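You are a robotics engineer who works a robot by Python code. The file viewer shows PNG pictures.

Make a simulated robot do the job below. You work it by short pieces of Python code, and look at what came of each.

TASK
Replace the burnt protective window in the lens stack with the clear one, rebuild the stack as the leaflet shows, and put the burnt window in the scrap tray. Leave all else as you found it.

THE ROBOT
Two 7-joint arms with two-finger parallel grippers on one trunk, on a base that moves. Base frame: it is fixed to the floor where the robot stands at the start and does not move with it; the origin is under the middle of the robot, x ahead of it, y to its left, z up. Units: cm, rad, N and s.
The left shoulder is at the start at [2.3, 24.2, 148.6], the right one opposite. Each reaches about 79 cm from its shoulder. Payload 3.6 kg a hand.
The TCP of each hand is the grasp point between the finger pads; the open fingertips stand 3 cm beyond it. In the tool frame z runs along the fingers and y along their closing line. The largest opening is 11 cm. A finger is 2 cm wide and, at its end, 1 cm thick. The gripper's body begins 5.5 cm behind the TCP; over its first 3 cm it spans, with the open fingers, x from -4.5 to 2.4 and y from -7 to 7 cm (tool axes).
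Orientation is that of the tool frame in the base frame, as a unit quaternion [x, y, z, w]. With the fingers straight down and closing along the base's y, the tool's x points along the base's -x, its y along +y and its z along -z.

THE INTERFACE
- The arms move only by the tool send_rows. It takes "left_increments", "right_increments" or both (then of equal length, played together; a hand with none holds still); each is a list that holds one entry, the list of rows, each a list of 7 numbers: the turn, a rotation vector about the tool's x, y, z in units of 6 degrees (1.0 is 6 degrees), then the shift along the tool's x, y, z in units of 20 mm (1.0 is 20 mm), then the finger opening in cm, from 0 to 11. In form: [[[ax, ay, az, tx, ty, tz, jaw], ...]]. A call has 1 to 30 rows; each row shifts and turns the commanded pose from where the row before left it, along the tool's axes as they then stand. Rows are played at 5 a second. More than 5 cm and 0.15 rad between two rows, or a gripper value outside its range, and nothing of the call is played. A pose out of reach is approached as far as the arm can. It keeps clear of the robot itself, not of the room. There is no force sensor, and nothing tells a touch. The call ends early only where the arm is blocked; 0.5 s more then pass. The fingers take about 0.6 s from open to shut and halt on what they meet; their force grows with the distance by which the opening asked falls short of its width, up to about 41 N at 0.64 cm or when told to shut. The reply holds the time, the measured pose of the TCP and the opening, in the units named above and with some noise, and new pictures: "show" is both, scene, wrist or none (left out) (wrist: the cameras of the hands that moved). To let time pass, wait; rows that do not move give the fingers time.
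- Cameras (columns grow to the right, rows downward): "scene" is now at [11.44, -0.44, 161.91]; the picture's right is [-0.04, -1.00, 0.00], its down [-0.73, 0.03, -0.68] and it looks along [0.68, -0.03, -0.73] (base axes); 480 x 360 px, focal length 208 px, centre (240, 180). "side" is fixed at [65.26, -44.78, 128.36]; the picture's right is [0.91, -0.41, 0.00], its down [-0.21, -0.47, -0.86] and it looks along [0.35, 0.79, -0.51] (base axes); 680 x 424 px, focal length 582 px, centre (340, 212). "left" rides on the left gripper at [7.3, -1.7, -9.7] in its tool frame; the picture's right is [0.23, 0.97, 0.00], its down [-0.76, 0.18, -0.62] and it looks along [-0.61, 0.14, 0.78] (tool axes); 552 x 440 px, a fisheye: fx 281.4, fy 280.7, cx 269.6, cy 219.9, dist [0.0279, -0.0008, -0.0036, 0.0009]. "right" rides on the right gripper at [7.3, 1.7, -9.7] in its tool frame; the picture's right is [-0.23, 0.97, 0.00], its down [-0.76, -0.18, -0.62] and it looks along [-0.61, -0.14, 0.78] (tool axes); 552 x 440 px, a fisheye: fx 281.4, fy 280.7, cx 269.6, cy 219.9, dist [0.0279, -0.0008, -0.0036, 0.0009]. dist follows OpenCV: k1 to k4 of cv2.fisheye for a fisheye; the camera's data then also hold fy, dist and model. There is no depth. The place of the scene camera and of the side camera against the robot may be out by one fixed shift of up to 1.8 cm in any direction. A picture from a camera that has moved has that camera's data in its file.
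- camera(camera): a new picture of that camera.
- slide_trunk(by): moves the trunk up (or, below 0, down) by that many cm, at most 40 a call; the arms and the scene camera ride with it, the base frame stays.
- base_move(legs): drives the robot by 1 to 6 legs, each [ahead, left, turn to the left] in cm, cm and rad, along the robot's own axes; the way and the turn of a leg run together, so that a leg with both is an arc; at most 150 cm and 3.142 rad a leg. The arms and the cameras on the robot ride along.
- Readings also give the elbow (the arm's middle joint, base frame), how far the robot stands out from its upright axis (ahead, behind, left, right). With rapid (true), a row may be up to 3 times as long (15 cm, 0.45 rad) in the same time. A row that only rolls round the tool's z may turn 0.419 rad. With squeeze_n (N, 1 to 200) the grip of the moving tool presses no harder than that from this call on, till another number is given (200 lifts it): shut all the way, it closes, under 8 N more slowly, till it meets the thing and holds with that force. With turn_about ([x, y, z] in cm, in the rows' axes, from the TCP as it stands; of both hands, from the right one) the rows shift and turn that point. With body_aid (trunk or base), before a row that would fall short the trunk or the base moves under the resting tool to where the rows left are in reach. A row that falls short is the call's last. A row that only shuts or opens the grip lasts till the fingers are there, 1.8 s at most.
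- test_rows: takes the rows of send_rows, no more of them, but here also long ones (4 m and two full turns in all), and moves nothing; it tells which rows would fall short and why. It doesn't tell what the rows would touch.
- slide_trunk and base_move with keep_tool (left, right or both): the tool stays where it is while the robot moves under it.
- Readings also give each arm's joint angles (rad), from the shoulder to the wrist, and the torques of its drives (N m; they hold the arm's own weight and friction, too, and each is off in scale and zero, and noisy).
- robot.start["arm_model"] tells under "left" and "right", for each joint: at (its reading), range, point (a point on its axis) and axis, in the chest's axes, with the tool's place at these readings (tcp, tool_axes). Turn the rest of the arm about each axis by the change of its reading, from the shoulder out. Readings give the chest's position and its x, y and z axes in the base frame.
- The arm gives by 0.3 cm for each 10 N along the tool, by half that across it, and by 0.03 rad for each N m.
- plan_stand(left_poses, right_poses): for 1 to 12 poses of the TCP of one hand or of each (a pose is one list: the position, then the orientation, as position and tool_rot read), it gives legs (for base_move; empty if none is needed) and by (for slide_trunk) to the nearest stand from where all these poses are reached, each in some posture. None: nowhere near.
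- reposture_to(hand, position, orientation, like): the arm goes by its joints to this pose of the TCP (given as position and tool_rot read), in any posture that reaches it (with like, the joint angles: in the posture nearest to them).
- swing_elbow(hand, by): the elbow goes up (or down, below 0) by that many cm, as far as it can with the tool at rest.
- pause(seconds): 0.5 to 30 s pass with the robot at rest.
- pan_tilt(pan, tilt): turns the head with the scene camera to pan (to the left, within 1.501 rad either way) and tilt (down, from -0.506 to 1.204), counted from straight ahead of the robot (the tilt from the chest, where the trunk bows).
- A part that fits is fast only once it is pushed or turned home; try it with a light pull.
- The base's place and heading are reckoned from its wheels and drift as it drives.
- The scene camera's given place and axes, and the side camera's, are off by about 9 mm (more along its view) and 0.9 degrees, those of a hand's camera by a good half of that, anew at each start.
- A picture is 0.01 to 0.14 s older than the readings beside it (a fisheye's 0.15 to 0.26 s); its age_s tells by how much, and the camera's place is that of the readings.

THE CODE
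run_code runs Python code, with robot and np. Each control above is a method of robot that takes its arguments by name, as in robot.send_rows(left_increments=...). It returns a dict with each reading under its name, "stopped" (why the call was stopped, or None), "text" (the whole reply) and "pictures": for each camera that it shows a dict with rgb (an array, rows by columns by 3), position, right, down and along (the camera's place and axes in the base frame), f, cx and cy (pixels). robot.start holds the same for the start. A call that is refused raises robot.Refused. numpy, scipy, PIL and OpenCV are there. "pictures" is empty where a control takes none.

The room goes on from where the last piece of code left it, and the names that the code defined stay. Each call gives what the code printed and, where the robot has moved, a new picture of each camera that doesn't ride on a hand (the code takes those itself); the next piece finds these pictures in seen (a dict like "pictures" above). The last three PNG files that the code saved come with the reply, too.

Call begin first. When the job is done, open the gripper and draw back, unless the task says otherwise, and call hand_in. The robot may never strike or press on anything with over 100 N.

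Request:
begin()

```text
The code runs in /workdir/runs/start0.
time_s: 0.0
left_position: [37.06, 17.75, 100.53]
left_tool_rot: [0.0, 1.0, 0.0, 0.001]
left_grip_width: 10.99
left_joint angles: [0.113, -0.075, -0.124, 1.611, 0.679, -2.14, 0.862]
left_joint torques: [9.37, -2.22, -1.61, 6.92, 0.15, -0.09, 0.01]
left_elbow: [8.38, 21.21, 117.91]
right_position: [39.04, -12.94, 101.71]
right_tool_rot: [0.0, 1.0, 0.001, -0.001]
right_grip_width: 11.0
right_joint angles: [1.187, 0.443, -1.953, 1.524, -2.285, 1.213, -2.22]
right_joint torques: [13.63, 0.41, 5.76, 1.99, -0.02, -0.03, 0.04]
right_elbow: [29.05, -34.73, 136.46]
trunk travel left (down, up): [-59.9, 16.4]
robot x, y, heading: [0.1, -0.16, 0.004]
stands out: [45.0, 27.0, 29.9, 42.6]
chest position: [0.25, -0.03, 148.58]
chest axes: [[1.0, 0.0, -0.0075], [0.0, 1.0, 0.0], [0.0075, 0.0, 1.0]]
head pan, tilt: [-0.044, 0.822]
at 0 s; pictures: scene, side
```

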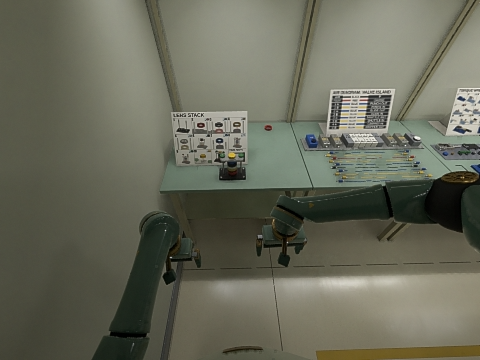

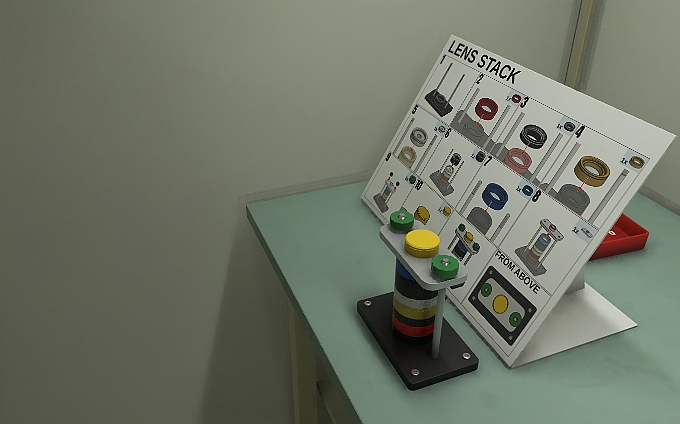

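```python
from PIL import Image
import cv2, json
s=robot.start
print(s.keys())
for k,v in s.items():
    if k not in('pictures','text'): print(k,v)
for k,p in s['pictures'].items():
    print(k,{a:b for a,b in p.items() if a!='rgb'},p['rgb'].shape)
def save(p,name,box=None,z=1):
    im=Image.fromarray(p['rgb'] if isinstance(p,dict) else p)
    if box: im=im.crop(box)
    if z!=1: im=im.resize((int(im.width*z),int(im.height*z)),Image.LANCZOS)
    im.save(name)
save(s['pictures']['side'],'a.png',(340,20,680,400),3)
save(s['pictures']['scene'],'b.png',(140,80,340,220),5)
```

```text
dict_keys(['stopped', 'text', 'time_s', 'left_position', 'left_tool_rot', 'left_grip_width', 'left_joint angles', 'left_joint torques', 'left_elbow', 'right_position', 'right_tool_rot', 'right_grip_width', 'right_joint angles', 'right_joint torques', 'right_elbow', 'trunk travel left (down, up)', 'robot x, y, heading', 'stands out', 'chest position', 'chest axes', 'head pan, tilt', 'pictures', 'arm_model'])
stopped None
time_s 0.0
left_position [37.06, 17.75, 100.53]
left_tool_rot [0.0, 1.0, 0.0, 0.001]
left_grip_width 10.99
left_joint angles [0.113, -0.075, -0.124, 1.611, 0.679, -2.14, 0.862]
left_joint torques [9.37, -2.22, -1.61, 6.92, 0.15, -0.09, 0.01]
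left_elbow [8.38, 21.21, 117.91]
right_position [39.04, -12.94, 101.71]
right_tool_rot [0.0, 1.0, 0.001, -0.001]
right_grip_width 11.0
right_joint angles [1.187, 0.443, -1.953, 1.524, -2.285, 1.213, -2.22]
right_joint torques [13.63, 0.41, 5.76, 1.99, -0.02, -0.03, 0.04]
right_elbow [29.05, -34.73, 136.46]
trunk travel left (down, up) [-59.9, 16.4]
robot x, y, heading [0.1, -0.16, 0.004]
stands out [45.0, 27.0, 29.9, 42.6]
chest position [0.25, -0.03, 148.58]
chest axes [[1.0, 0.0, -0.0075], [0.0, 1.0, 0.0], [0.0075, 0.0, 1.0]]
head pan, tilt [-0.044, 0.822]
arm_model {'left': {'at': [0.11292, -0.07522, -0.12374, 1.61059, 0.67823, -2.13942, 0.86167], 'range': [[-1.15192, 2.96706], [-0.40143, 2.56563], [-2.56563, 2.56563], [0.03491, 2.51327], [-2.86234, 2.86234], [-2.86234, 2.86234], [-3.00197, 3.00197]], 'point': [[1.95, 17.37, 0.02], [1.95, 24.18, 0.02], [3.0, 23.47, -9.25], [8.34, 21.47, -30.53], [17.81, 20.13, -31.92], [37.0, 17.78, -28.77], [37.04, 17.78, -34.27]], 'axis': [[0.0, -1.0, 0.0], [0.9936, 0.0, 0.1131], [-0.1128, 0.0753, 0.9908], [-0.131, -0.9895, 0.0603], [-0.9797, 0.1199, -0.1608], [-0.6609, -0.5637, 0.4954], [-0.0074, 0.0001, 1.0]], 'slides': [False, False, False, False, False, False, False], 'tcp': [37.14, 17.78, -47.77], 'tool_axes': [[-1.0, 0.0, -0.0074], [0.0, 1.0, -0.0001], [0.0074, -0.0001, -1.0]]}, 'right': {'at': [1.18735, 0.44349, -1.95285, 1.52297, -2.28394, 1.21213, -2.21988], 'range': [[-1.15192, 2.96706], [-0.40143, 2.56563], [-2.56563, 2.56563], [0.03491, 2.51327], [-2.86234, 2.86234], [-2.86234, 2.86234], [-3.00197, 3.00197]], 'point': [[1.95, -17.36, 0.03], [1.95, -24.17, 0.03], [9.79, -28.18, -3.13], [28.76, -35.11, -11.95], [33.65, -28.95, -17.57], [38.93, -12.96, -27.56], [38.96, -12.95, -33.06]], 'axis': [[0.0, -1.0, 0.0], [-0.3738,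 0.0, -0.9275], [0.8378, -0.4291, -0.3376], [0.4952, 0.3368, 0.8008], [0.2696, 0.8167, -0.5102], [-0.6866, 0.5245, -0.5035], [0.0061, 0.0018, -1.0]], 'slides': [False, False, False, False, False, False, False], 'tcp': [39.05, -12.92, -46.56], 'tool_axes': [[-1.0, 0.0004, -0.0061], [0.0004, 1.0, 0.0018], [0.0061, 0.0018, -1.0]]}}
scene {'position': array([ 11.44,  -0.44, 161.91]), 'right': array([-0.0433, -0.9991,  0.    ]), 'down': array([-0.7318,  0.0317, -0.6808]), 'along': array([ 0.6802, -0.0295, -0.7325]), 'f': 208.2, 'cx': 240.0, 'cy': 180.0, 'age_s': 0.025} (360, 480, 3)
right {'position': array([ 31.7 , -11.21, 111.29]), 'right': array([0.2261, 0.9741, 0.0014]), 'down': array([ 0.7631, -0.178 ,  0.6213]), 'along': array([ 0.6054, -0.1394, -0.7836]), 'f': 281.4, 'cx': 269.6, 'cy': 219.9, 'fy': 280.7, 'dist': array([ 0.0279, -0.0008, -0.0036,  0.0009]), 'model': 'fisheye', 'age_s': 0.216} (440, 552, 3)
left {'position': array([ 29.86,  16.09, 110.26]), 'right': array([-2.267e-01,  9.739e-01,  3.000e-04]), 'down': array([0.7622, 0.1772, 0.6227]), 'along': array([ 0.6064,  0.1414, -0.7825]), 'f': 281.4, 'cx': 269.6, 'cy': 219.9, 'fy': 280.7, 'dist': array([ 0.0279, -0.0008, -0.0036,  0.0009]), 'model': 'fisheye', 'age_s': 0.184} (440, 552, 3)
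side {'position': array([ 65.26, -44.78, 128.36]), 'right': array([ 0.9133, -0.4072,  0.    ]), 'down': array([-0.2076, -0.4657, -0.8602]), 'along': array([ 0.3503,  0.7857, -0.5099]), 'f': 582.5, 'cx': 340.0, 'cy': 212.0, 'age_s': 0.08} (424, 680, 3)
at 0 s; pictures: a.png, b.png
```

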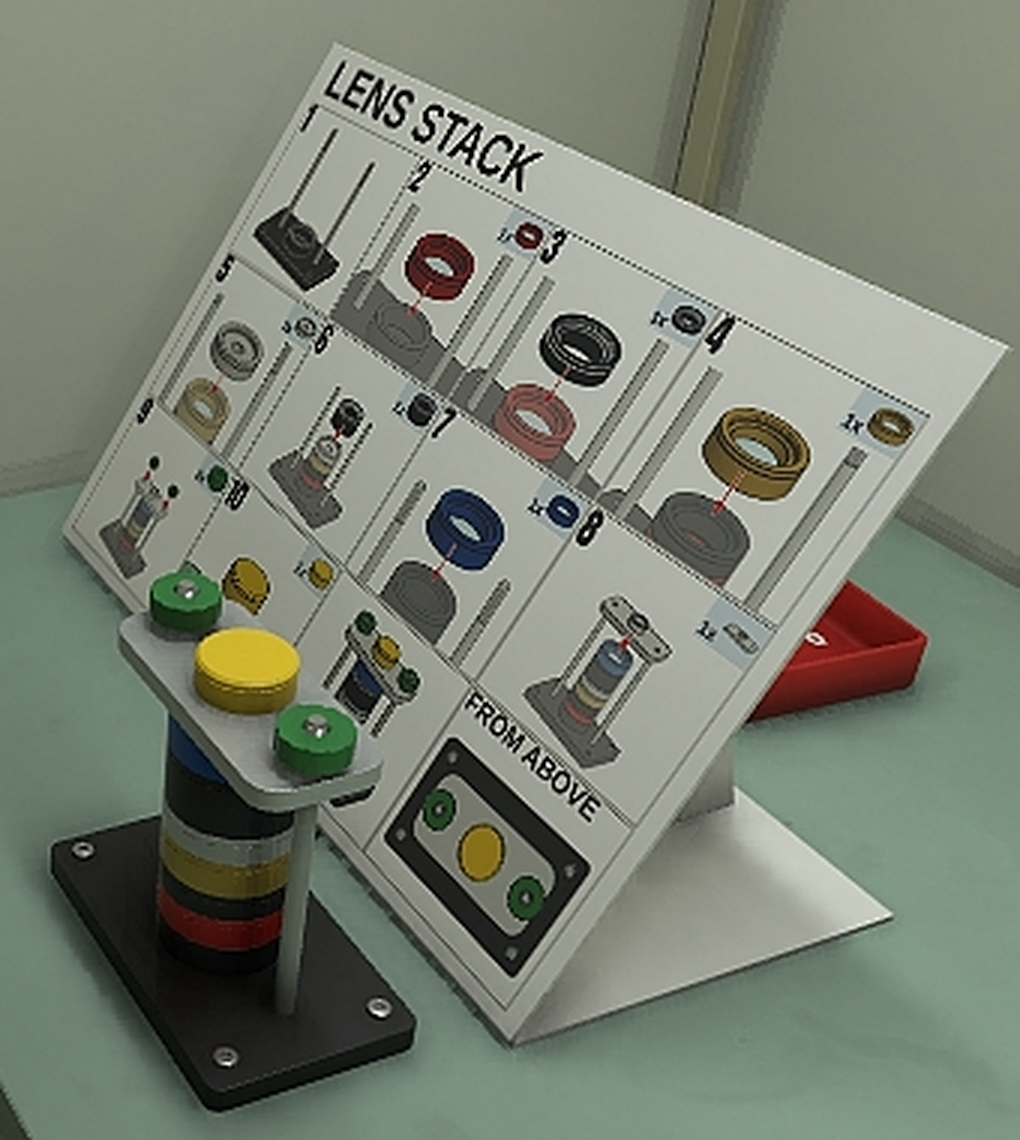

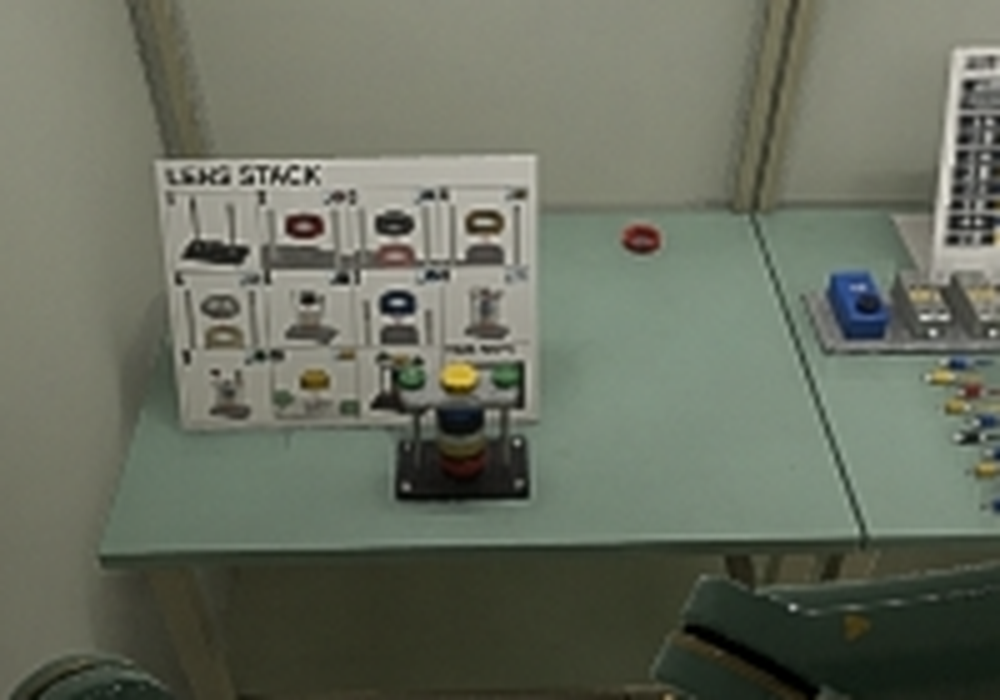

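```python
from scipy.spatial.transform import Rotation as Rot
np.set_printoptions(precision=2,suppress=True,linewidth=150)
def ray(p,u,v):
    if p.get('model')=='fisheye':
        K=np.array([[p['f'],0,p['cx']],[0,p['fy'],p['cy']],[0,0,1.]])
        x,y=cv2.fisheye.undistortPoints(np.array([[[u,v]]],float),K,np.array(p['dist'],float))[0,0]
    else:
        x=(u-p['cx'])/p['f'];y=(v-p['cy'])/p['f']
    d=np.array(p['right'])*x+np.array(p['down'])*y+np.array(p['along'])
    return np.array(p['position'],float),d/np.linalg.norm(d)
def proj(p,P):
    P=np.atleast_2d(np.array(P,float))-p['position']
    c=np.stack([P@p['right'],P@p['down'],P@p['along']],1)
    if p.get('model')=='fisheye':
        r=np.hypot(c[:,0],c[:,1])+1e-12;th=np.arctan2(r,c[:,2]);k=p['dist']
        td=th*(1+k[0]*th**2+k[1]*th**4+k[2]*th**6+k[3]*th**8)
        return np.stack([p['cx']+p['f']*td*c[:,0]/r,p['cy']+p['fy']*td*c[:,1]/r],1)
    return np.stack([p['cx']+p['f']*c[:,0]/c[:,2],p['cy']+p['f']*c[:,1]/c[:,2]],1)
def tri(*obs):
    A=np.zeros((3,3));b=np.zeros(3);R=[]
    for p,u,v in obs:
        o,d=ray(p,u,v);M=np.eye(3)-np.outer(d,d);A+=M;b+=M@o;R.append((o,M))
    X=np.linalg.solve(A,b)
    return X,[round(float(np.linalg.norm(M@(X-o))),2) for o,M in R]
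def onz(p,u,v,z):
    o,d=ray(p,u,v);return o+d*(z-o[2])/d[2]
sc=s['pictures']['scene'];sd=s['pictures']['side']
print('cap',tri((sc,231.8,155),(sd,422.5,240)))
print('nutL',tri((sc,222.3,155),(sd,402,217)))
print('nutR',tri((sc,241.3,154.8),(sd,445,262)))
print('table corner',tri((sc,160,190.5),(sd,246,204)))
print('leaf BR',tri((sc,247.6,164.5),(sd,511,368)))
print('leaf TR',tri((sc,247.4,111),(sd,676,135)))
print('leaf TL',tri((sc,171,112),(sd,451,34)))
print('leaf BL',tri((sc,176.3,166),(sd,361,199)))
print('base FR',tri((sc,246,178),(sd,411,383)))
save(s['pictures']['left'],'a.png');save(s['pictures']['right'],'b.png')
```

```text
cap (array([94.87,  0.34, 92.41]), [0.8, 0.8])
nutL (array([94.99,  5.24, 92.57]), [0.86, 0.86])
nutR (array([94.58, -4.55, 92.67]), [0.84, 0.84])
table corner (array([84.56, 38.85, 78.77]), [1.23, 1.23])
leaf BR (array([102.47,  -8.69,  78.23]), [0.75, 0.75])
leaf TR (array([117.26,  -9.19, 104.66]), [0.86, 0.86])
leaf TL (array([118.05,  32.53, 104.95]), [1.14, 1.14])
leaf BL (array([103.46,  33.43,  78.31]), [1.1, 1.1])
base FR (array([90.26, -6.9 , 79.44]), [0.69, 0.69])
at 0 s; pictures: a.png, b.png
```

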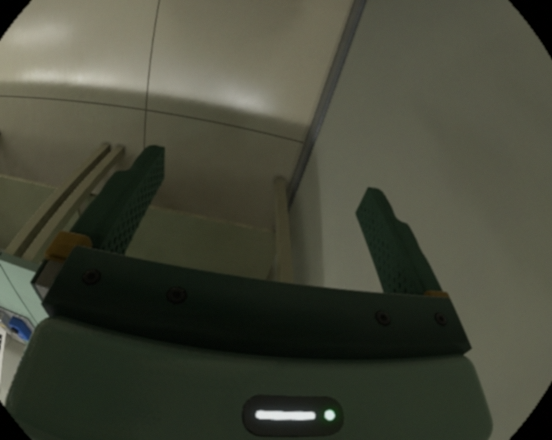

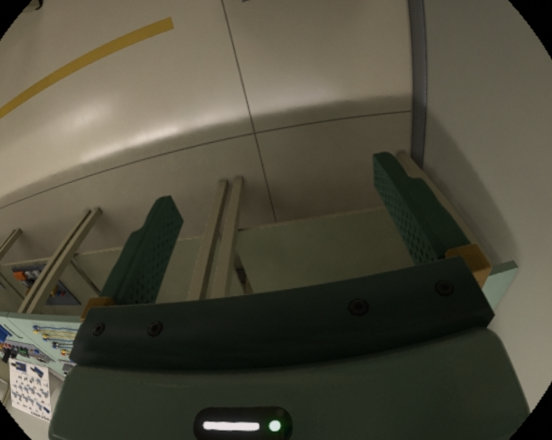

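```python
print('new ring',onz(sc,268.2,128,78.8))
for uv in [(645,245),(648,232),(620,211),(590,259)]: print('tray',onz(sd,*uv,78.2),onz(sd,*uv,81))
for uv in [(313,188),(290.5,122),(248,121.5),(160,190.5)]: print('table',onz(sc,*uv,78.2))
r=robot.pan_tilt(pan=0.7,tilt=0.7);save(r['pictures']['scene'],'a.png',z=2)
r=robot.pan_tilt(pan=-0.8,tilt=0.7);save(r['pictures']['scene'],'b.png',z=2)
r=robot.pan_tilt(pan=0,tilt=1.2);save(r['pictures']['scene'],'c.png',z=2)
print(r['text'])
```

```text
new ring [138.09 -25.96  78.8 ]
tray [138.6    4.26  78.2 ] [134.5    1.52  81.  ]
tray [142.07   6.77  78.2 ] [137.79   3.89  81.  ]
tray [143.17  13.5   78.2 ] [138.82  10.25  81.  ]
tray [128.08   4.87  78.2 ] [124.57   2.09  81.  ]
table [ 81.72 -42.21  78.2 ]
table [146.15 -43.72  78.2 ]
table [148.19 -12.32  78.2 ]
table [83.48 38.42 78.2 ]
time_s: 5.0
left_position: [37.06, 17.75, 100.53]
left_tool_rot: [0.0, 1.0, 0.0, 0.001]
left_grip_width: 10.99
left_joint angles: [0.113, -0.075, -0.124, 1.611, 0.679, -2.14, 0.862]
left_joint torques: [9.29, -2.5, -1.6, 7.06, 0.13, -0.11, 0.01]
left_elbow: [8.38, 21.21, 117.91]
right_position: [39.04, -12.94, 101.71]
right_tool_rot: [0.0, 1.0, 0.001, -0.001]
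right_grip_width: 11.0
right_joint angles: [1.187, 0.443, -1.953, 1.524, -2.285, 1.213, -2.22]
right_joint torques: [13.37, 0.53, 5.78, 1.94, -0.03, -0.03, 0.02]
right_elbow: [29.05, -34.73, 136.46]
trunk travel left (down, up): [-59.9, 16.4]
robot x, y, heading: [0.1, -0.16, 0.004]
stands out: [45.0, 27.0, 29.9, 42.6]
chest position: [0.25, -0.03, 148.58]
chest axes: [[1.0, 0.0, -0.0075], [0.0, 1.0, 0.0], [0.0075, 0.0, 1.0]]
head pan, tilt: [0.0, 1.199]
at 5 s; pictures: scene, side, a.png, b.png, c.png
```

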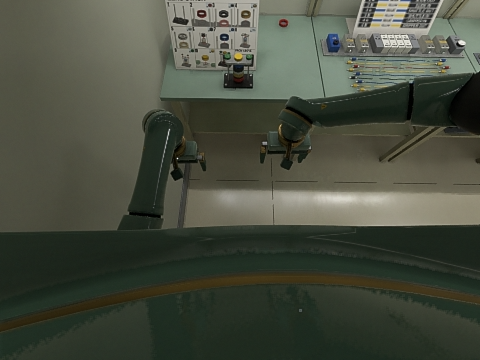

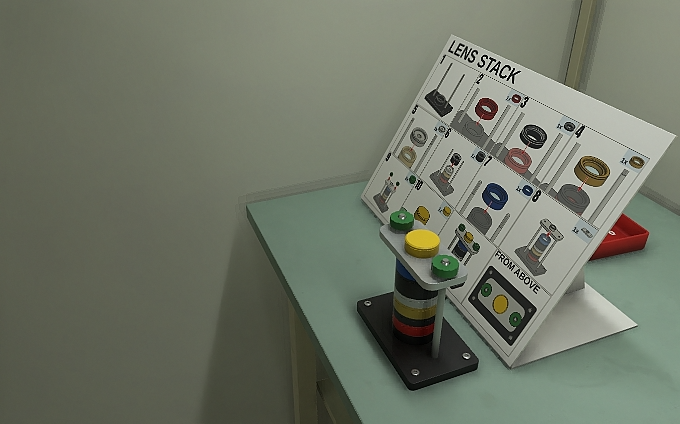

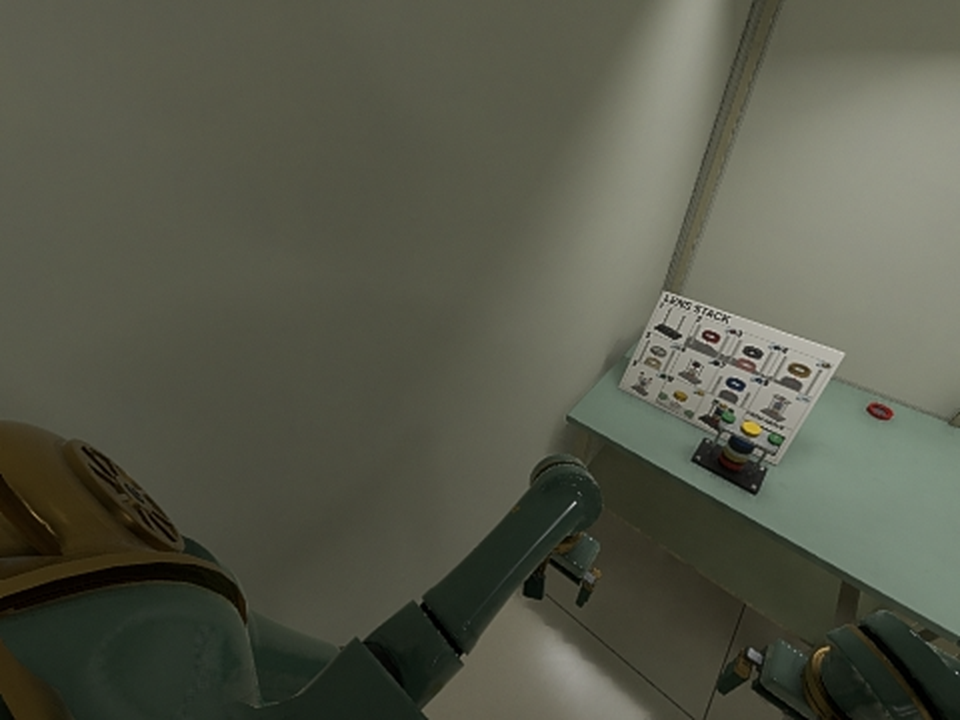

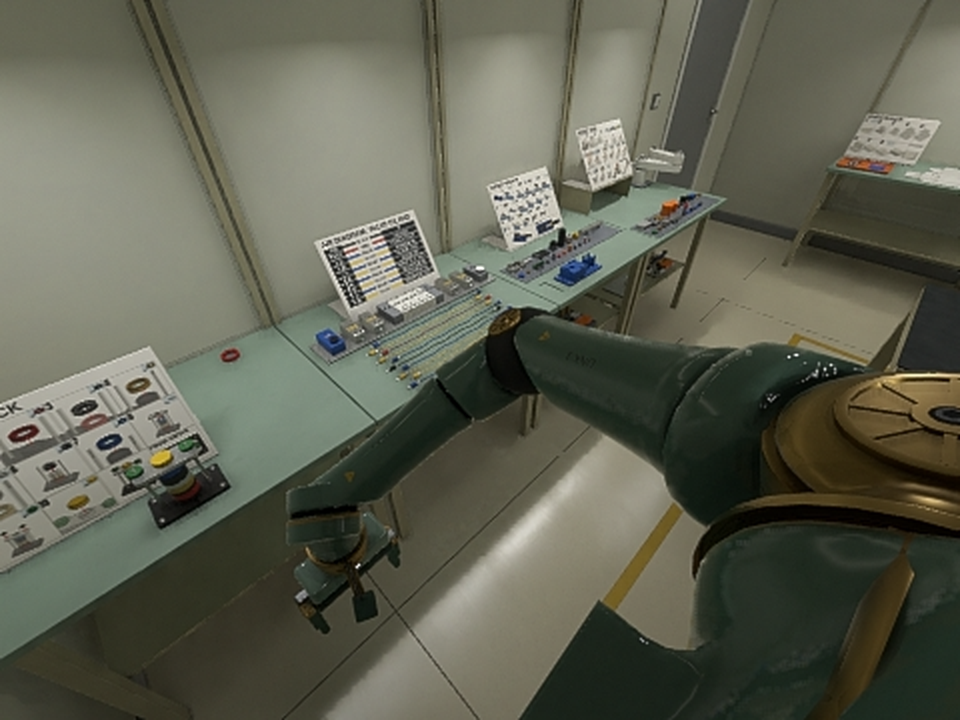

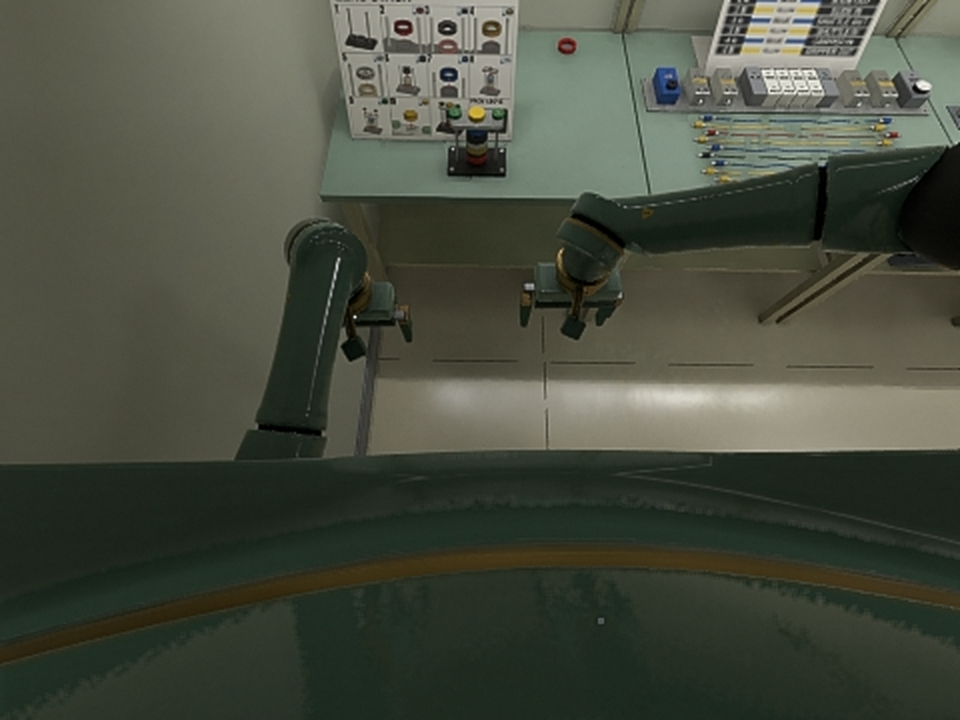

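```python
def Rdown(yaw=0,pitch=0,roll=0):
    # fingers down; pitch>0 leans the fingers forward (+x); yaw about base z
    R0=np.array([[-1,0,0],[0,1,0],[0,0,-1.]])
    return Rot.from_euler('z',yaw,degrees=True).as_matrix()@Rot.from_euler('y',-pitch,degrees=True).as_matrix()@R0@Rot.from_euler('z',roll,degrees=True).as_matrix()
def pose(p,R): return [float(x) for x in p]+[float(x) for x in Rot.from_matrix(R).as_quat()]
def show(r): print({k:v for k,v in r.items() if k not in('pictures','text')})
for name,kw in [('stack R',dict(right_poses=[pose([95,0,81],Rdown(90)),pose([95,0,100],Rdown(90)),pose([95,-25,80],Rdown(90))])),
 ('ring down',dict(right_poses=[pose([138,-26,80],Rdown())])),
 ('ring 30',dict(right_poses=[pose([138,-26,80],Rdown(0,30))])),
 ('ring 45',dict(right_poses=[pose([138,-26,80],Rdown(0,45))])),
 ('ring 60',dict(right_poses=[pose([138,-26,80],Rdown(0,60))])),
 ('tray 45',dict(right_poses=[pose([135,8,83],Rdown(30,45))])),
 ]:
    try: print(name,robot.plan_stand(**kw)['text'])
    except Exception as e: print(name,e)
```

```text
stack R legs: [[45.0, 0.0, 0.0]]
by: -40.0
ring down legs: [[67.5, -7.5, 0.0], [0.0, 0.0, 0.524]]
by: -40.0
ring 30 legs: [[67.5, 0.0, 0.0], [0.0, 0.0, 0.262]]
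by: -40.0
ring 45 legs: [[67.5, 0.0, 0.0]]
by: -40.0
ring 60 legs: [[67.5, 0.0, 0.0]]
by: -40.0
tray 45 legs: [[67.5, 15.0, 0.0]]
by: -40.0
at 5 s; pictures: scene, side
```

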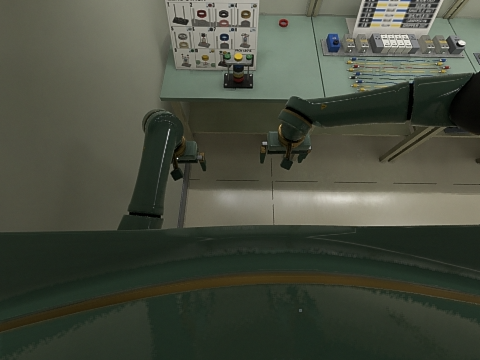

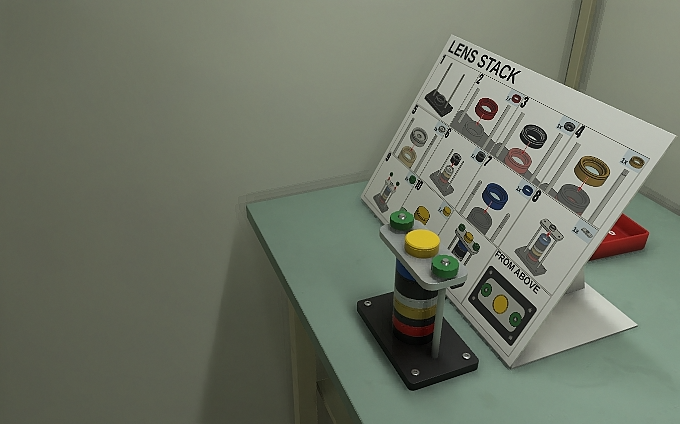

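```python
def brief(r):
    for k in ['stopped','time_s','left_position','left_tool_rot','left_grip_width','left_elbow','right_position','right_tool_rot','right_grip_width','right_joint angles','right_elbow','trunk travel left (down, up)','robot x, y, heading','stands out','chest position']:
        print(k,r.get(k),end=' | ')
    print('chest x',r['chest axes'][0])
r=robot.pan_tilt(pan=0,tilt=0.8)
for i in range(4):
    r=robot.slide_trunk(by=-10);brief(r);print()
```

```text
stopped None | time_s 8.1 | left_position [37.08, 17.79, 90.5] | left_tool_rot [0.0, 1.0, 0.0, 0.001] | left_grip_width 10.99 | left_elbow [8.45, 21.33, 107.92] | right_position [39.0, -12.96, 91.66] | right_tool_rot [0.0, 1.0, 0.001, -0.001] | right_grip_width 11.0 | right_joint angles [1.314, 0.405, -2.122, 1.555, -2.176, 1.082, -2.101] | right_elbow [31.07, -34.3, 128.73] | trunk travel left (down, up) [-49.9, 26.4] | robot x, y, heading [0.1, -0.16, 0.004] | stands out [44.9, 27.0, 29.9, 41.8] | chest position [1.04, -0.02, 138.61] | chest x [0.9996, 0.0, -0.0279]

stopped None | time_s 9.9 | left_position [37.01, 17.82, 80.51] | left_tool_rot [0.0, 1.0, 0.0, 0.001] | left_grip_width 10.99 | left_elbow [8.2, 21.18, 97.66] | right_position [39.1, -12.95, 81.77] | right_tool_rot [0.0, 1.0, 0.001, -0.001] | right_grip_width 11.0 | right_joint angles [1.405, 0.393, -2.203, 1.623, -2.176, 1.03, -1.997] | right_elbow [33.28, -33.61, 119.74] | trunk travel left (down, up) [-39.9, 36.4] | robot x, y, heading [0.1, -0.16, 0.004] | stands out [44.7, 27.0, 30.0, 41.5] | chest position [2.67, 0.04, 128.58] | chest x [0.9973, 0.0, -0.0729]

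stopped None | time_s 11.6 | left_position [37.17, 17.85, 70.52] | left_tool_rot [0.0, 1.0, 0.0, 0.0] | left_grip_width 10.99 | left_elbow [8.55, 20.99, 87.36] | right_position [38.98, -12.94, 71.75] | right_tool_rot [0.0, 1.0, 0.001, -0.001] | right_grip_width 11.0 | right_joint angles [1.501, 0.4, -2.251, 1.724, -2.246, 1.019, -1.868] | right_elbow [35.76, -34.4, 109.96] | trunk travel left (down, up) [-29.9, 46.4] | robot x, y, heading [0.1, -0.16, 0.004] | stands out [44.7, 27.0, 30.0, 41.6] | chest position [5.28, 0.05, 118.54] | chest x [0.989, 0.0, -0.1479]

stopped None | time_s 13.4 | left_position [37.12, 17.74, 60.61] | left_tool_rot [0.0, 1.0, 0.001, 0.0] | left_grip_width 10.99 | left_elbow [8.42, 21.48, 77.09] | right_position [38.96, -13.08, 61.71] | right_tool_rot [0.0, 1.0, 0.001, -0.001] | right_grip_width 11.0 | right_joint angles [1.599, 0.421, -2.278, 1.854, -2.375, 1.056, -1.731] | right_elbow [39.09, -34.75, 99.61] | trunk travel left (down, up) [-19.9, 56.4] | robot x, y, heading [0.09, -0.16, 0.004] | stands out [46.8, 27.0, 29.8, 42.1] | chest position [9.0, -0.04, 108.72] | chest x [0.9677, 0.0, -0.2521]
at 13 s; pictures: scene, side
```

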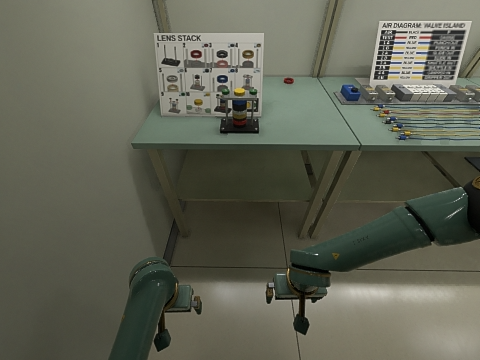

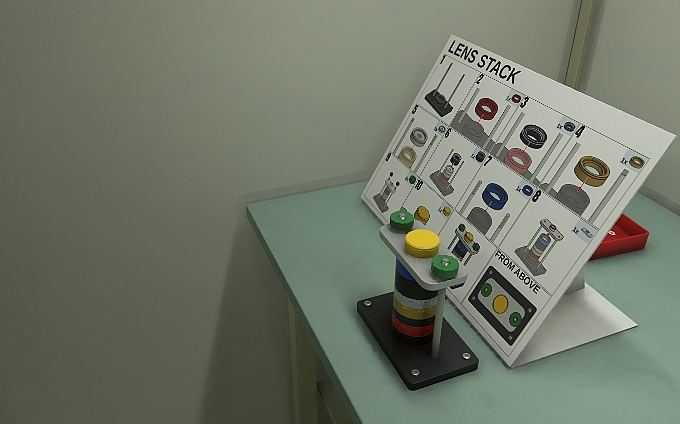

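```python
p2=seen['scene'];save(p2,'a.png',(110,20,400,260),4)
print({k:v for k,v in p2.items() if k!='rgb'})
print('feet',onz(p2,184,236,0),onz(p2,302,237,0),'wall',onz(p2,168,262,0),onz(p2,180,225,0))
print('cap',tri((sc,231.8,155),(p2,239.5,90.5),(sd,422.5,240)))
print('ring',tri((sc,268.2,128),(p2,288.5,80.5)))
print('corner',tri((sc,160,190.5),(p2,131.5,143),(sd,246,204)))
for z in (15,20,25,30):print(z,onz(p2,180,200,z))
```

```text
{'position': array([ 22.9 ,  -0.01, 121.6 ]), 'right': array([-0., -1.,  0.]), 'down': array([-0.72,  0.  , -0.7 ]), 'along': array([ 0.7 , -0.  , -0.72]), 'f': 208.2, 'cx': 240.0, 'cy': 180.0, 'age_s': 0.048}
feet [90.45 36.07  0.  ] [ 89.68 -39.91   0.  ] wall [73.55 42.33  0.  ] [98.62 40.28  0.  ]
cap (array([94.94,  0.31, 92.05]), [0.57, 0.5, 1.05])
ring (array([137.96, -25.91,  78.89]), [0.02, 0.02])
corner (array([84.62, 39.03, 78.06]), [0.83, 0.86, 1.67])
15 [108.05  39.06  15.  ]
20 [104.06  37.23  20.  ]
25 [100.07  35.4   25.  ]
30 [96.07 33.56 30.  ]
at 13 s; pictures: a.png
```

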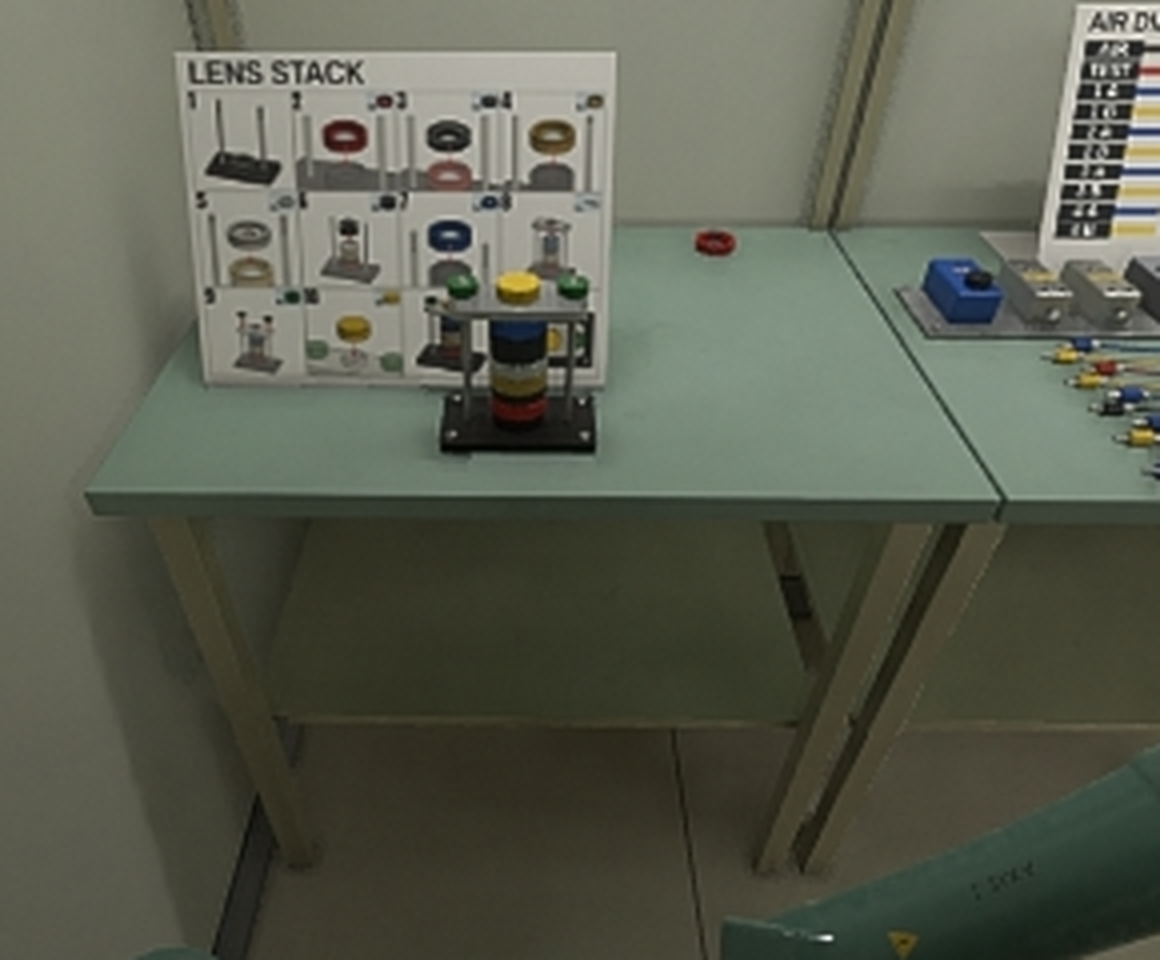

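```python
from scipy.optimize import least_squares
AM=s['arm_model']
def fk_chest(h,q):
    m=AM[h];R=np.eye(3);t=np.zeros(3);pts=[]
    for i in range(7):
        a=np.array(m['axis'][i]);a=a/np.linalg.norm(a);p=np.array(m['point'][i])
        pts.append(R@p+t)
        Ri=Rot.from_rotvec(a*(q[i]-m['at'][i])).as_matrix()
        t=t+R@(p-Ri@p);R=R@Ri
    return R@np.array(m['tcp'])+t,R@np.array(m['tool_axes']).T,np.array(pts)
ZS=[88.7,108.72,118.54,128.58,138.61,148.58,165];XS=[20,9.0,5.28,2.67,1.04,0.25,0];SS=[.52,.2521,.1479,.0729,.0279,.0075,0]
def chest(x,y,hd,z):
    Rz=Rot.from_euler('z',hd).as_matrix()
    return np.array([x,y,z])+Rz@[np.interp(z,ZS,XS)-0.1,0,0],Rz@Rot.from_euler('y',np.arcsin(np.interp(z,ZS,SS))).as_matrix()
def chest_now(): return np.array(L['chest position']),np.array(L['chest axes']).T
def fk(h,q,ch):
    p,R,pts=fk_chest(h,q);return ch[0]+ch[1]@p,ch[1]@R,pts@ch[1].T+ch[0]
def ik(h,p,R,ch,q0,w=0.02,qref=None):
    rg=np.array(AM[h]['range']);qref=np.array(q0 if qref is None else qref)
    def f(q):
        a,B,_=fk(h,q,ch);return np.r_[a-p,20*Rot.from_matrix(B@R.T).as_rotvec(),w*(q-qref)]
    o=least_squares(f,np.clip(q0,rg[:,0]+.03,rg[:,1]-.03),bounds=(rg[:,0]+.02,rg[:,1]-.02),max_nfev=60)
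    return o.x,np.linalg.norm(o.fun[:6])
L=r
def upd(r):
    global L
    L=r
    if r.get('stopped'): print('STOPPED:',r['stopped'])
    return r
def meas(h): return np.array(L[h+'_position'],float),Rot.from_quat(L[h+'_tool_rot']).as_matrix()
CMD={};JAW={'left':11.,'right':11.}
def sync(h=None):
    for k in ([h] if h else ['left','right']): CMD[k]=meas(k)
def mkrows(p0,R0,p1,R1,j0,j1,step,ang,n=None):
    w=Rot.from_matrix(R0.T@R1).as_rotvec();d=p1-p0
    if n is None:n=max(1,int(np.ceil(max(np.linalg.norm(d)/step,np.linalg.norm(w)/ang)-1e-9)))
    rows=[];R=R0.copy();dR=Rot.from_rotvec(w/n).as_matrix()
    for i in range(n):
        rows.append([float(x) for x in np.r_[w/n/np.radians(6),R.T@d/n/2,j1]]);R=R@dR
    return rows
def play(h,rows,show=None,**kw):
    r=None
    for i in range(0,len(rows),30):
        k=dict(kw)
        if show and i+30>=len(rows):k['show']=show
        r=upd(robot.send_rows(**{h+'_increments':[rows[i:i+30]]},**k))
        if r['stopped']: break
    return r
def mv(h,p=None,R=None,jaw=None,step=2.0,ang=0.1,d=None,quiet=False,**kw):
    p0,R0=CMD[h];p1=p0.copy() if p is None else np.array(p,float);R1=R0 if R is None else R
    if d is not None:p1=p1+np.array(d,float)
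    j=JAW[h] if jaw is None else jaw
    r=play(h,mkrows(p0,R0,p1,R1,JAW[h],j,step,ang),**kw);JAW[h]=j
    pm,Rm=meas(h)
    if r['stopped']: sync(h)
    else: CMD[h]=(p1,R1)
    if not quiet:print(h,'at',pm,'err',pm-p1,'rot',np.degrees(Rot.from_matrix(Rm@R1.T).as_rotvec()),'w',r[h+'_grip_width'])
    return r
def test(h,p,R):
    p0,R0=CMD[h];rows=mkrows(p0,R0,np.array(p,float),R,0,JAW[h],4,0.14)
    return robot.test_rows(**{h+'_increments':[rows]})['text']
def cam(n): return robot.camera(camera=n)['pictures'][n]
upd(robot.slide_trunk(by=20));sync();brief(L)
for h in('left','right'): print(fk(h,L[h+'_joint angles'],chest_now())[0],meas(h)[0])
mv('right',d=[0,0,20]);mv('left',d=[0,0,20]);brief(L)
```

```text
stopped None | time_s 16.4 | left_position [37.07, 17.76, 80.43] | left_tool_rot [0.0, 1.0, 0.001, 0.002] | left_grip_width 10.99 | left_elbow [8.17, 21.95, 97.23] | right_position [39.07, -12.95, 81.65] | right_tool_rot [0.0, 1.0, 0.001, -0.002] | right_grip_width 11.0 | right_joint angles [1.457, 0.36, -2.279, 1.627, -2.114, 0.96, -1.953] | right_elbow [33.69, -33.07, 121.13] | trunk travel left (down, up) [-39.9, 36.4] | robot x, y, heading [0.1, -0.16, 0.004] | stands out [44.7, 27.0, 29.8, 40.6] | chest position [2.72, -0.07, 128.46] | chest x [0.9972, 0.0, -0.0748]
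[37.09 17.71 80.5 ] [37.07 17.76 80.43]
[ 38.94 -12.99  81.71] [ 39.07 -12.95  81.65]
right at [ 38.88 -13.01 101.75] err [-0.19 -0.06  0.1 ] rot [ 0.11 -0.11 -0.  ] w 11.0
STOPPED: stopped in row 1 (left hand): the arm was blocked; the commanded pose is now the measured one
left at [36.94 17.55 80.44] err [ -0.13  -0.21 -19.99] rot [-0.11  0.23 -0.11] w 10.99
stopped stopped in row 1 (left hand): the arm was blocked; the commanded pose is now the measured one | time_s 20.9 | left_position [36.94, 17.55, 80.44] | left_tool_rot [0.001, 1.0, 0.0, 0.0] | left_grip_width 10.99 | left_elbow [17.97, 38.64, 103.8] | right_position [38.95, -12.79, 101.55] | right_tool_rot [0.0, 1.0, 0.001, -0.002] | right_grip_width 11.0 | right_joint angles [1.892, 0.531, -2.126, 2.019, -1.911, 1.288, -2.079] | right_elbow [32.21, -37.77, 133.76] | trunk travel left (down, up) [-39.9, 36.4] | robot x, y, heading [0.1, -0.15, 0.004] | stands out [44.8, 27.0, 46.2, 45.1] | chest position [2.78, 0.0, 128.56] | chest x [0.9973, -0.0001, -0.0741]
at 21 s; pictures: scene, side
```

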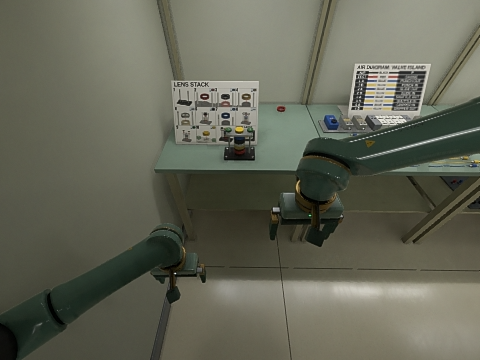

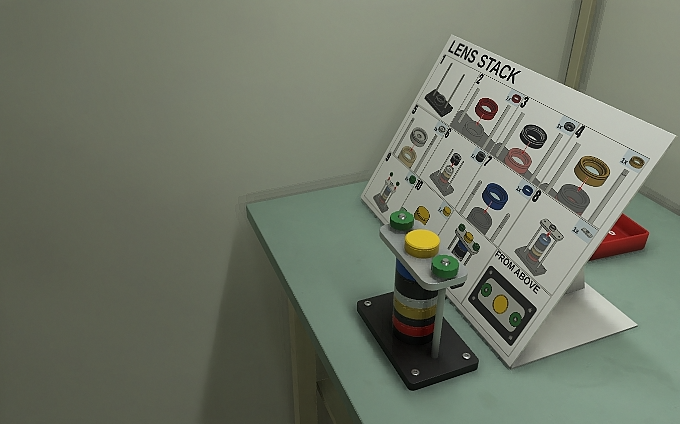

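```python
print(L['left_joint angles'],L['left_joint torques'])
upd(robot.base_move(legs=[[0,-18,0]]));brief(L);print(L['left_joint angles'],L['left_joint torques'])
sync()
```

```text
[0.503, 0.557, -0.997, 1.705, 1.229, -1.812, 1.461] [10.57, 2.74, 3.8, 5.74, 0.23, -0.06, -0.03]
stopped None | time_s 22.8 | left_position [36.98, -0.23, 80.36] | left_tool_rot [-0.002, 1.0, 0.001, -0.001] | left_grip_width 10.99 | left_elbow [17.58, 20.81, 103.57] | right_position [39.06, -30.76, 101.53] | right_tool_rot [-0.002, 1.0, 0.002, -0.002] | right_grip_width 11.0 | right_joint angles [1.892, 0.531, -2.126, 2.019, -1.911, 1.288, -2.079] | right_elbow [32.57, -55.52, 133.85] | trunk travel left (down, up) [-39.9, 36.4] | robot x, y, heading [0.04, -18.11, 0.005] | stands out [44.8, 27.0, 46.1, 45.2] | chest position [2.91, -17.86, 128.56] | chest x [0.9972, 0.0041, -0.074]
[0.503, 0.557, -0.995, 1.703, 1.229, -1.812, 1.459] [10.26, 1.61, 3.41, 5.63, 0.14, -0.18, 0.05]
at 23 s; pictures: scene, side
```

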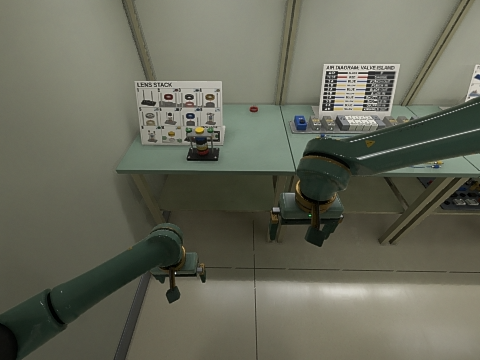

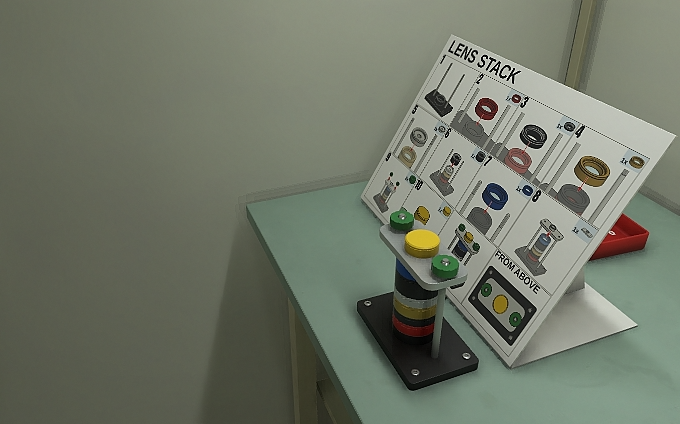

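```python
rng=np.random.default_rng(0)
def iksols(h,p,R,ch,n=25):
    rg=np.array(AM[h]['range']);out=[]
    for i in range(n):
        q0=rg[:,0]+(rg[:,1]-rg[:,0])*rng.uniform(.15,.85,7)
        q,e=ik(h,np.array(p,float),R,ch,q0,w=0.01)
        if e<0.05:
            pts=fk(h,q,ch)[2];mg=np.min(np.minimum(q-rg[:,0],rg[:,1]-q))
            out.append((mg,q,pts[3]))
    out.sort(key=lambda x:-x[0]);return out
ch=chest(45,-18,0,136)
RG=Rdown(0,30,180)
for nm,p,R in [('low',[93.5,0,83.5],RG),('high',[93.5,0,100],RG),('nut',[95,5,94],Rdown(0,0,180)),('park',[95,-28,82],RG)]:
    print(nm)
    for m,q,e in iksols('left',p,R,ch,16)[:6]: print(round(m,2),q,e)
```

```text
low
0.91 [ 0.75  0.51 -1.45  1.32  0.59 -1.01 -1.62] [ 67.34  18.72 114.44]
0.88 [ 0.61  0.47 -1.21  1.32  0.55 -1.05 -1.78] [ 64.81  17.98 112.07]
0.33 [ 0.19 -0.06 -0.12  1.32  0.18 -1.12 -2.67] [ 55.89   3.96 105.62]
0.2 [ 0.19 -0.16  0.02  1.32  2.66  1.1  -0.27] [ 55.69   1.18 105.91]
0.03 [ 0.25  0.14 -0.41  1.32  2.83  1.14  0.13] [ 57.32   9.4  106.11]
high
0.68 [ 0.68  0.62 -1.    1.84  0.92 -1.64 -1.67] [ 65.54  22.27 115.31]
0.28 [ 0.23 -0.12 -0.1   1.84  2.42  1.83 -0.51] [ 57.05   2.21 106.12]
0.13 [ 1.58  0.6  -2.19  1.84 -2.74  1.09  1.4 ] [ 75.32  21.85 133.36]
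0.05 [ 1.38  0.68 -1.93  1.84 -2.82  1.23  1.18] [ 73.35  23.74 129.15]
0.02 [ 1.33  0.7  -1.85  1.84 -2.84  1.27  1.13] [ 72.78  24.06 128.01]
0.02 [ 1.33  0.7  -1.85  1.84 -2.84  1.27  1.13] [ 72.78  24.06 128.01]
nut
0.77 [ 1.28  0.57 -1.8   1.25  1.78 -1.3  -2.02] [ 74.48  20.48 126.32]
0.7 [ 1.32  0.56 -1.87  1.25 -2.03  1.26  0.41] [ 74.86  20.28 127.12]
0.57 [ 1.15  0.58 -1.56  1.25 -2.29  1.45  0.31] [ 73.16  20.76 123.62]
0.39 [ 1.03  0.57 -1.35  1.25 -2.47  1.58  0.22] [ 71.98  20.5  121.23]
0.25 [ 0.57 -0.15  0.19  1.25  2.15  2.18 -0.89] [ 66.31   1.94 110.65]
0.06 [ 0.63 -0.34  0.49  1.25  1.92  2.06 -1.02] [ 67.13  -2.83 112.57]
park
at 23 s; pictures: none, as the robot has not moved
```

```python
def repo(h,p,R,like=None):
    kw={} if like is None else {'like':[float(x) for x in like]}
    r=upd(robot.reposture_to(hand=h,position=[float(x) for x in p],orientation=[float(x) for x in Rot.from_matrix(R).as_quat()],**kw))
    CMD[h]=(np.array(p,float),R) if not r['stopped'] else meas(h)
    print(h,meas(h)[0],r[h+'_joint angles'],'elbow',r[h+'_elbow'],r['stands out'])
    return r
upd(robot.slide_trunk(by=6));sync()
q,e=ik('left',np.array([40,0,102.]),RG,chest_now(),[0.68,0.62,-1,1.84,0.92,-1.64,-1.67]);print(q,e)
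repo('left',[40,0,102],RG,q)
for m,q,e in iksols('right',[38,-42,100],Rdown(0,50,180),chest_now(),16)[:6]: print(round(m,2),q,e)
```

```text
[ 0.58  0.73 -1.    2.22  1.   -1.92 -1.39] 2.167180140840973e-05
left [ 39.93   0.04 102.09] [0.595, 0.74, -1.021, 2.224, 1.0, -1.911, -1.393] elbow [17.6, 25.61, 114.25] [44.9, 27.0, 50.8, 45.1]
0.2 [-0.23  0.55 -0.32  2.31  0.27 -1.3  -2.11] [ -0.67 -57.34 107.7 ]
0.2 [ 0.03  0.9  -0.71  2.31  0.24 -1.36 -1.62] [  5.99 -65.04 113.59]
0.2 [ 0.05  0.91 -0.74  2.31  0.24 -1.37 -1.6 ] [  6.29 -65.25 113.86]
0.2 [ 0.22  1.   -0.95  2.31  0.24 -1.39 -1.43] [  9.05 -66.77 116.29]
0.2 [ 0.41  1.05 -1.17  2.31  0.25 -1.42 -1.3 ] [ 11.49 -67.61 118.42]
0.2 [ 1.13  1.05 -1.99  2.31  0.28 -1.49 -0.88] [ 19.19 -67.53 125.17]
at 27 s; pictures: scene, side
```

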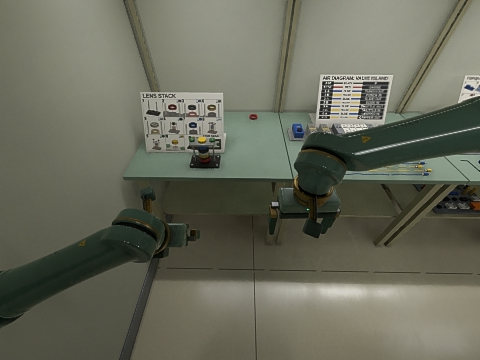

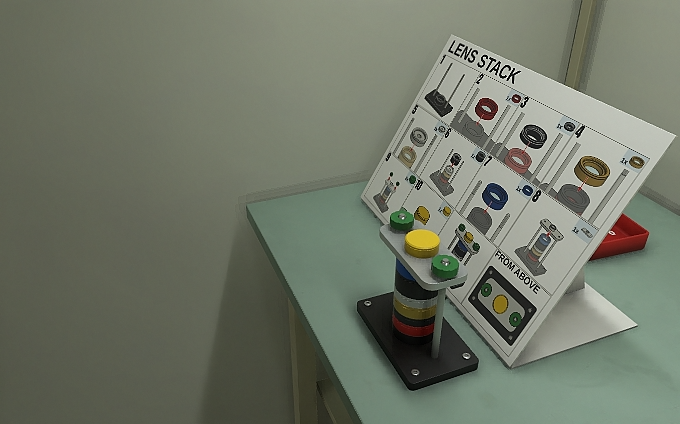

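```python
q,e=ik('right',np.array([42,-40,99.]),Rdown(0,45,180),chest_now(),[0.1,0.6,-0.5,2.1,0.25,-1.3,-1.9]);print(q,e)
repo('right',[42,-40,99],Rdown(0,45,180),q)
upd(robot.base_move(legs=[[44,0,0]]));sync();brief(L)
save(cam('left'),'a.png',z=2);save(cam('right'),'b.png',z=2)
```

```text
[ 0.06  0.62 -0.53  2.17  0.42 -1.46 -1.93] 1.0808562000832221e-05
right [ 42.04 -39.97  98.92] [0.051, 0.595, -0.517, 2.169, 0.424, -1.464, -1.948] elbow [6.66, -58.24, 107.76] [44.7, 27.0, 50.8, 47.9]
stopped None | time_s 35.6 | left_position [83.02, 0.18, 101.97] | left_tool_rot [0.965, 0.0, 0.261, -0.001] | left_grip_width 10.99 | left_elbow [60.8, 25.9, 114.02] | right_position [85.17, -39.77, 98.91] | right_tool_rot [0.925, 0.0, 0.381, -0.001] | right_grip_width 11.0 | right_joint angles [0.052, 0.593, -0.517, 2.169, 0.424, -1.468, -1.948] | right_elbow [49.91, -58.0, 107.81] | trunk travel left (down, up) [-45.9, 30.4] | robot x, y, heading [43.32, -17.86, 0.008] | stands out [44.7, 32.7, 50.7, 47.9] | chest position [44.91, -17.8, 134.47] | chest x [0.999, 0.0063, -0.0439]
at 36 s; pictures: scene, side, a.png, b.png
```

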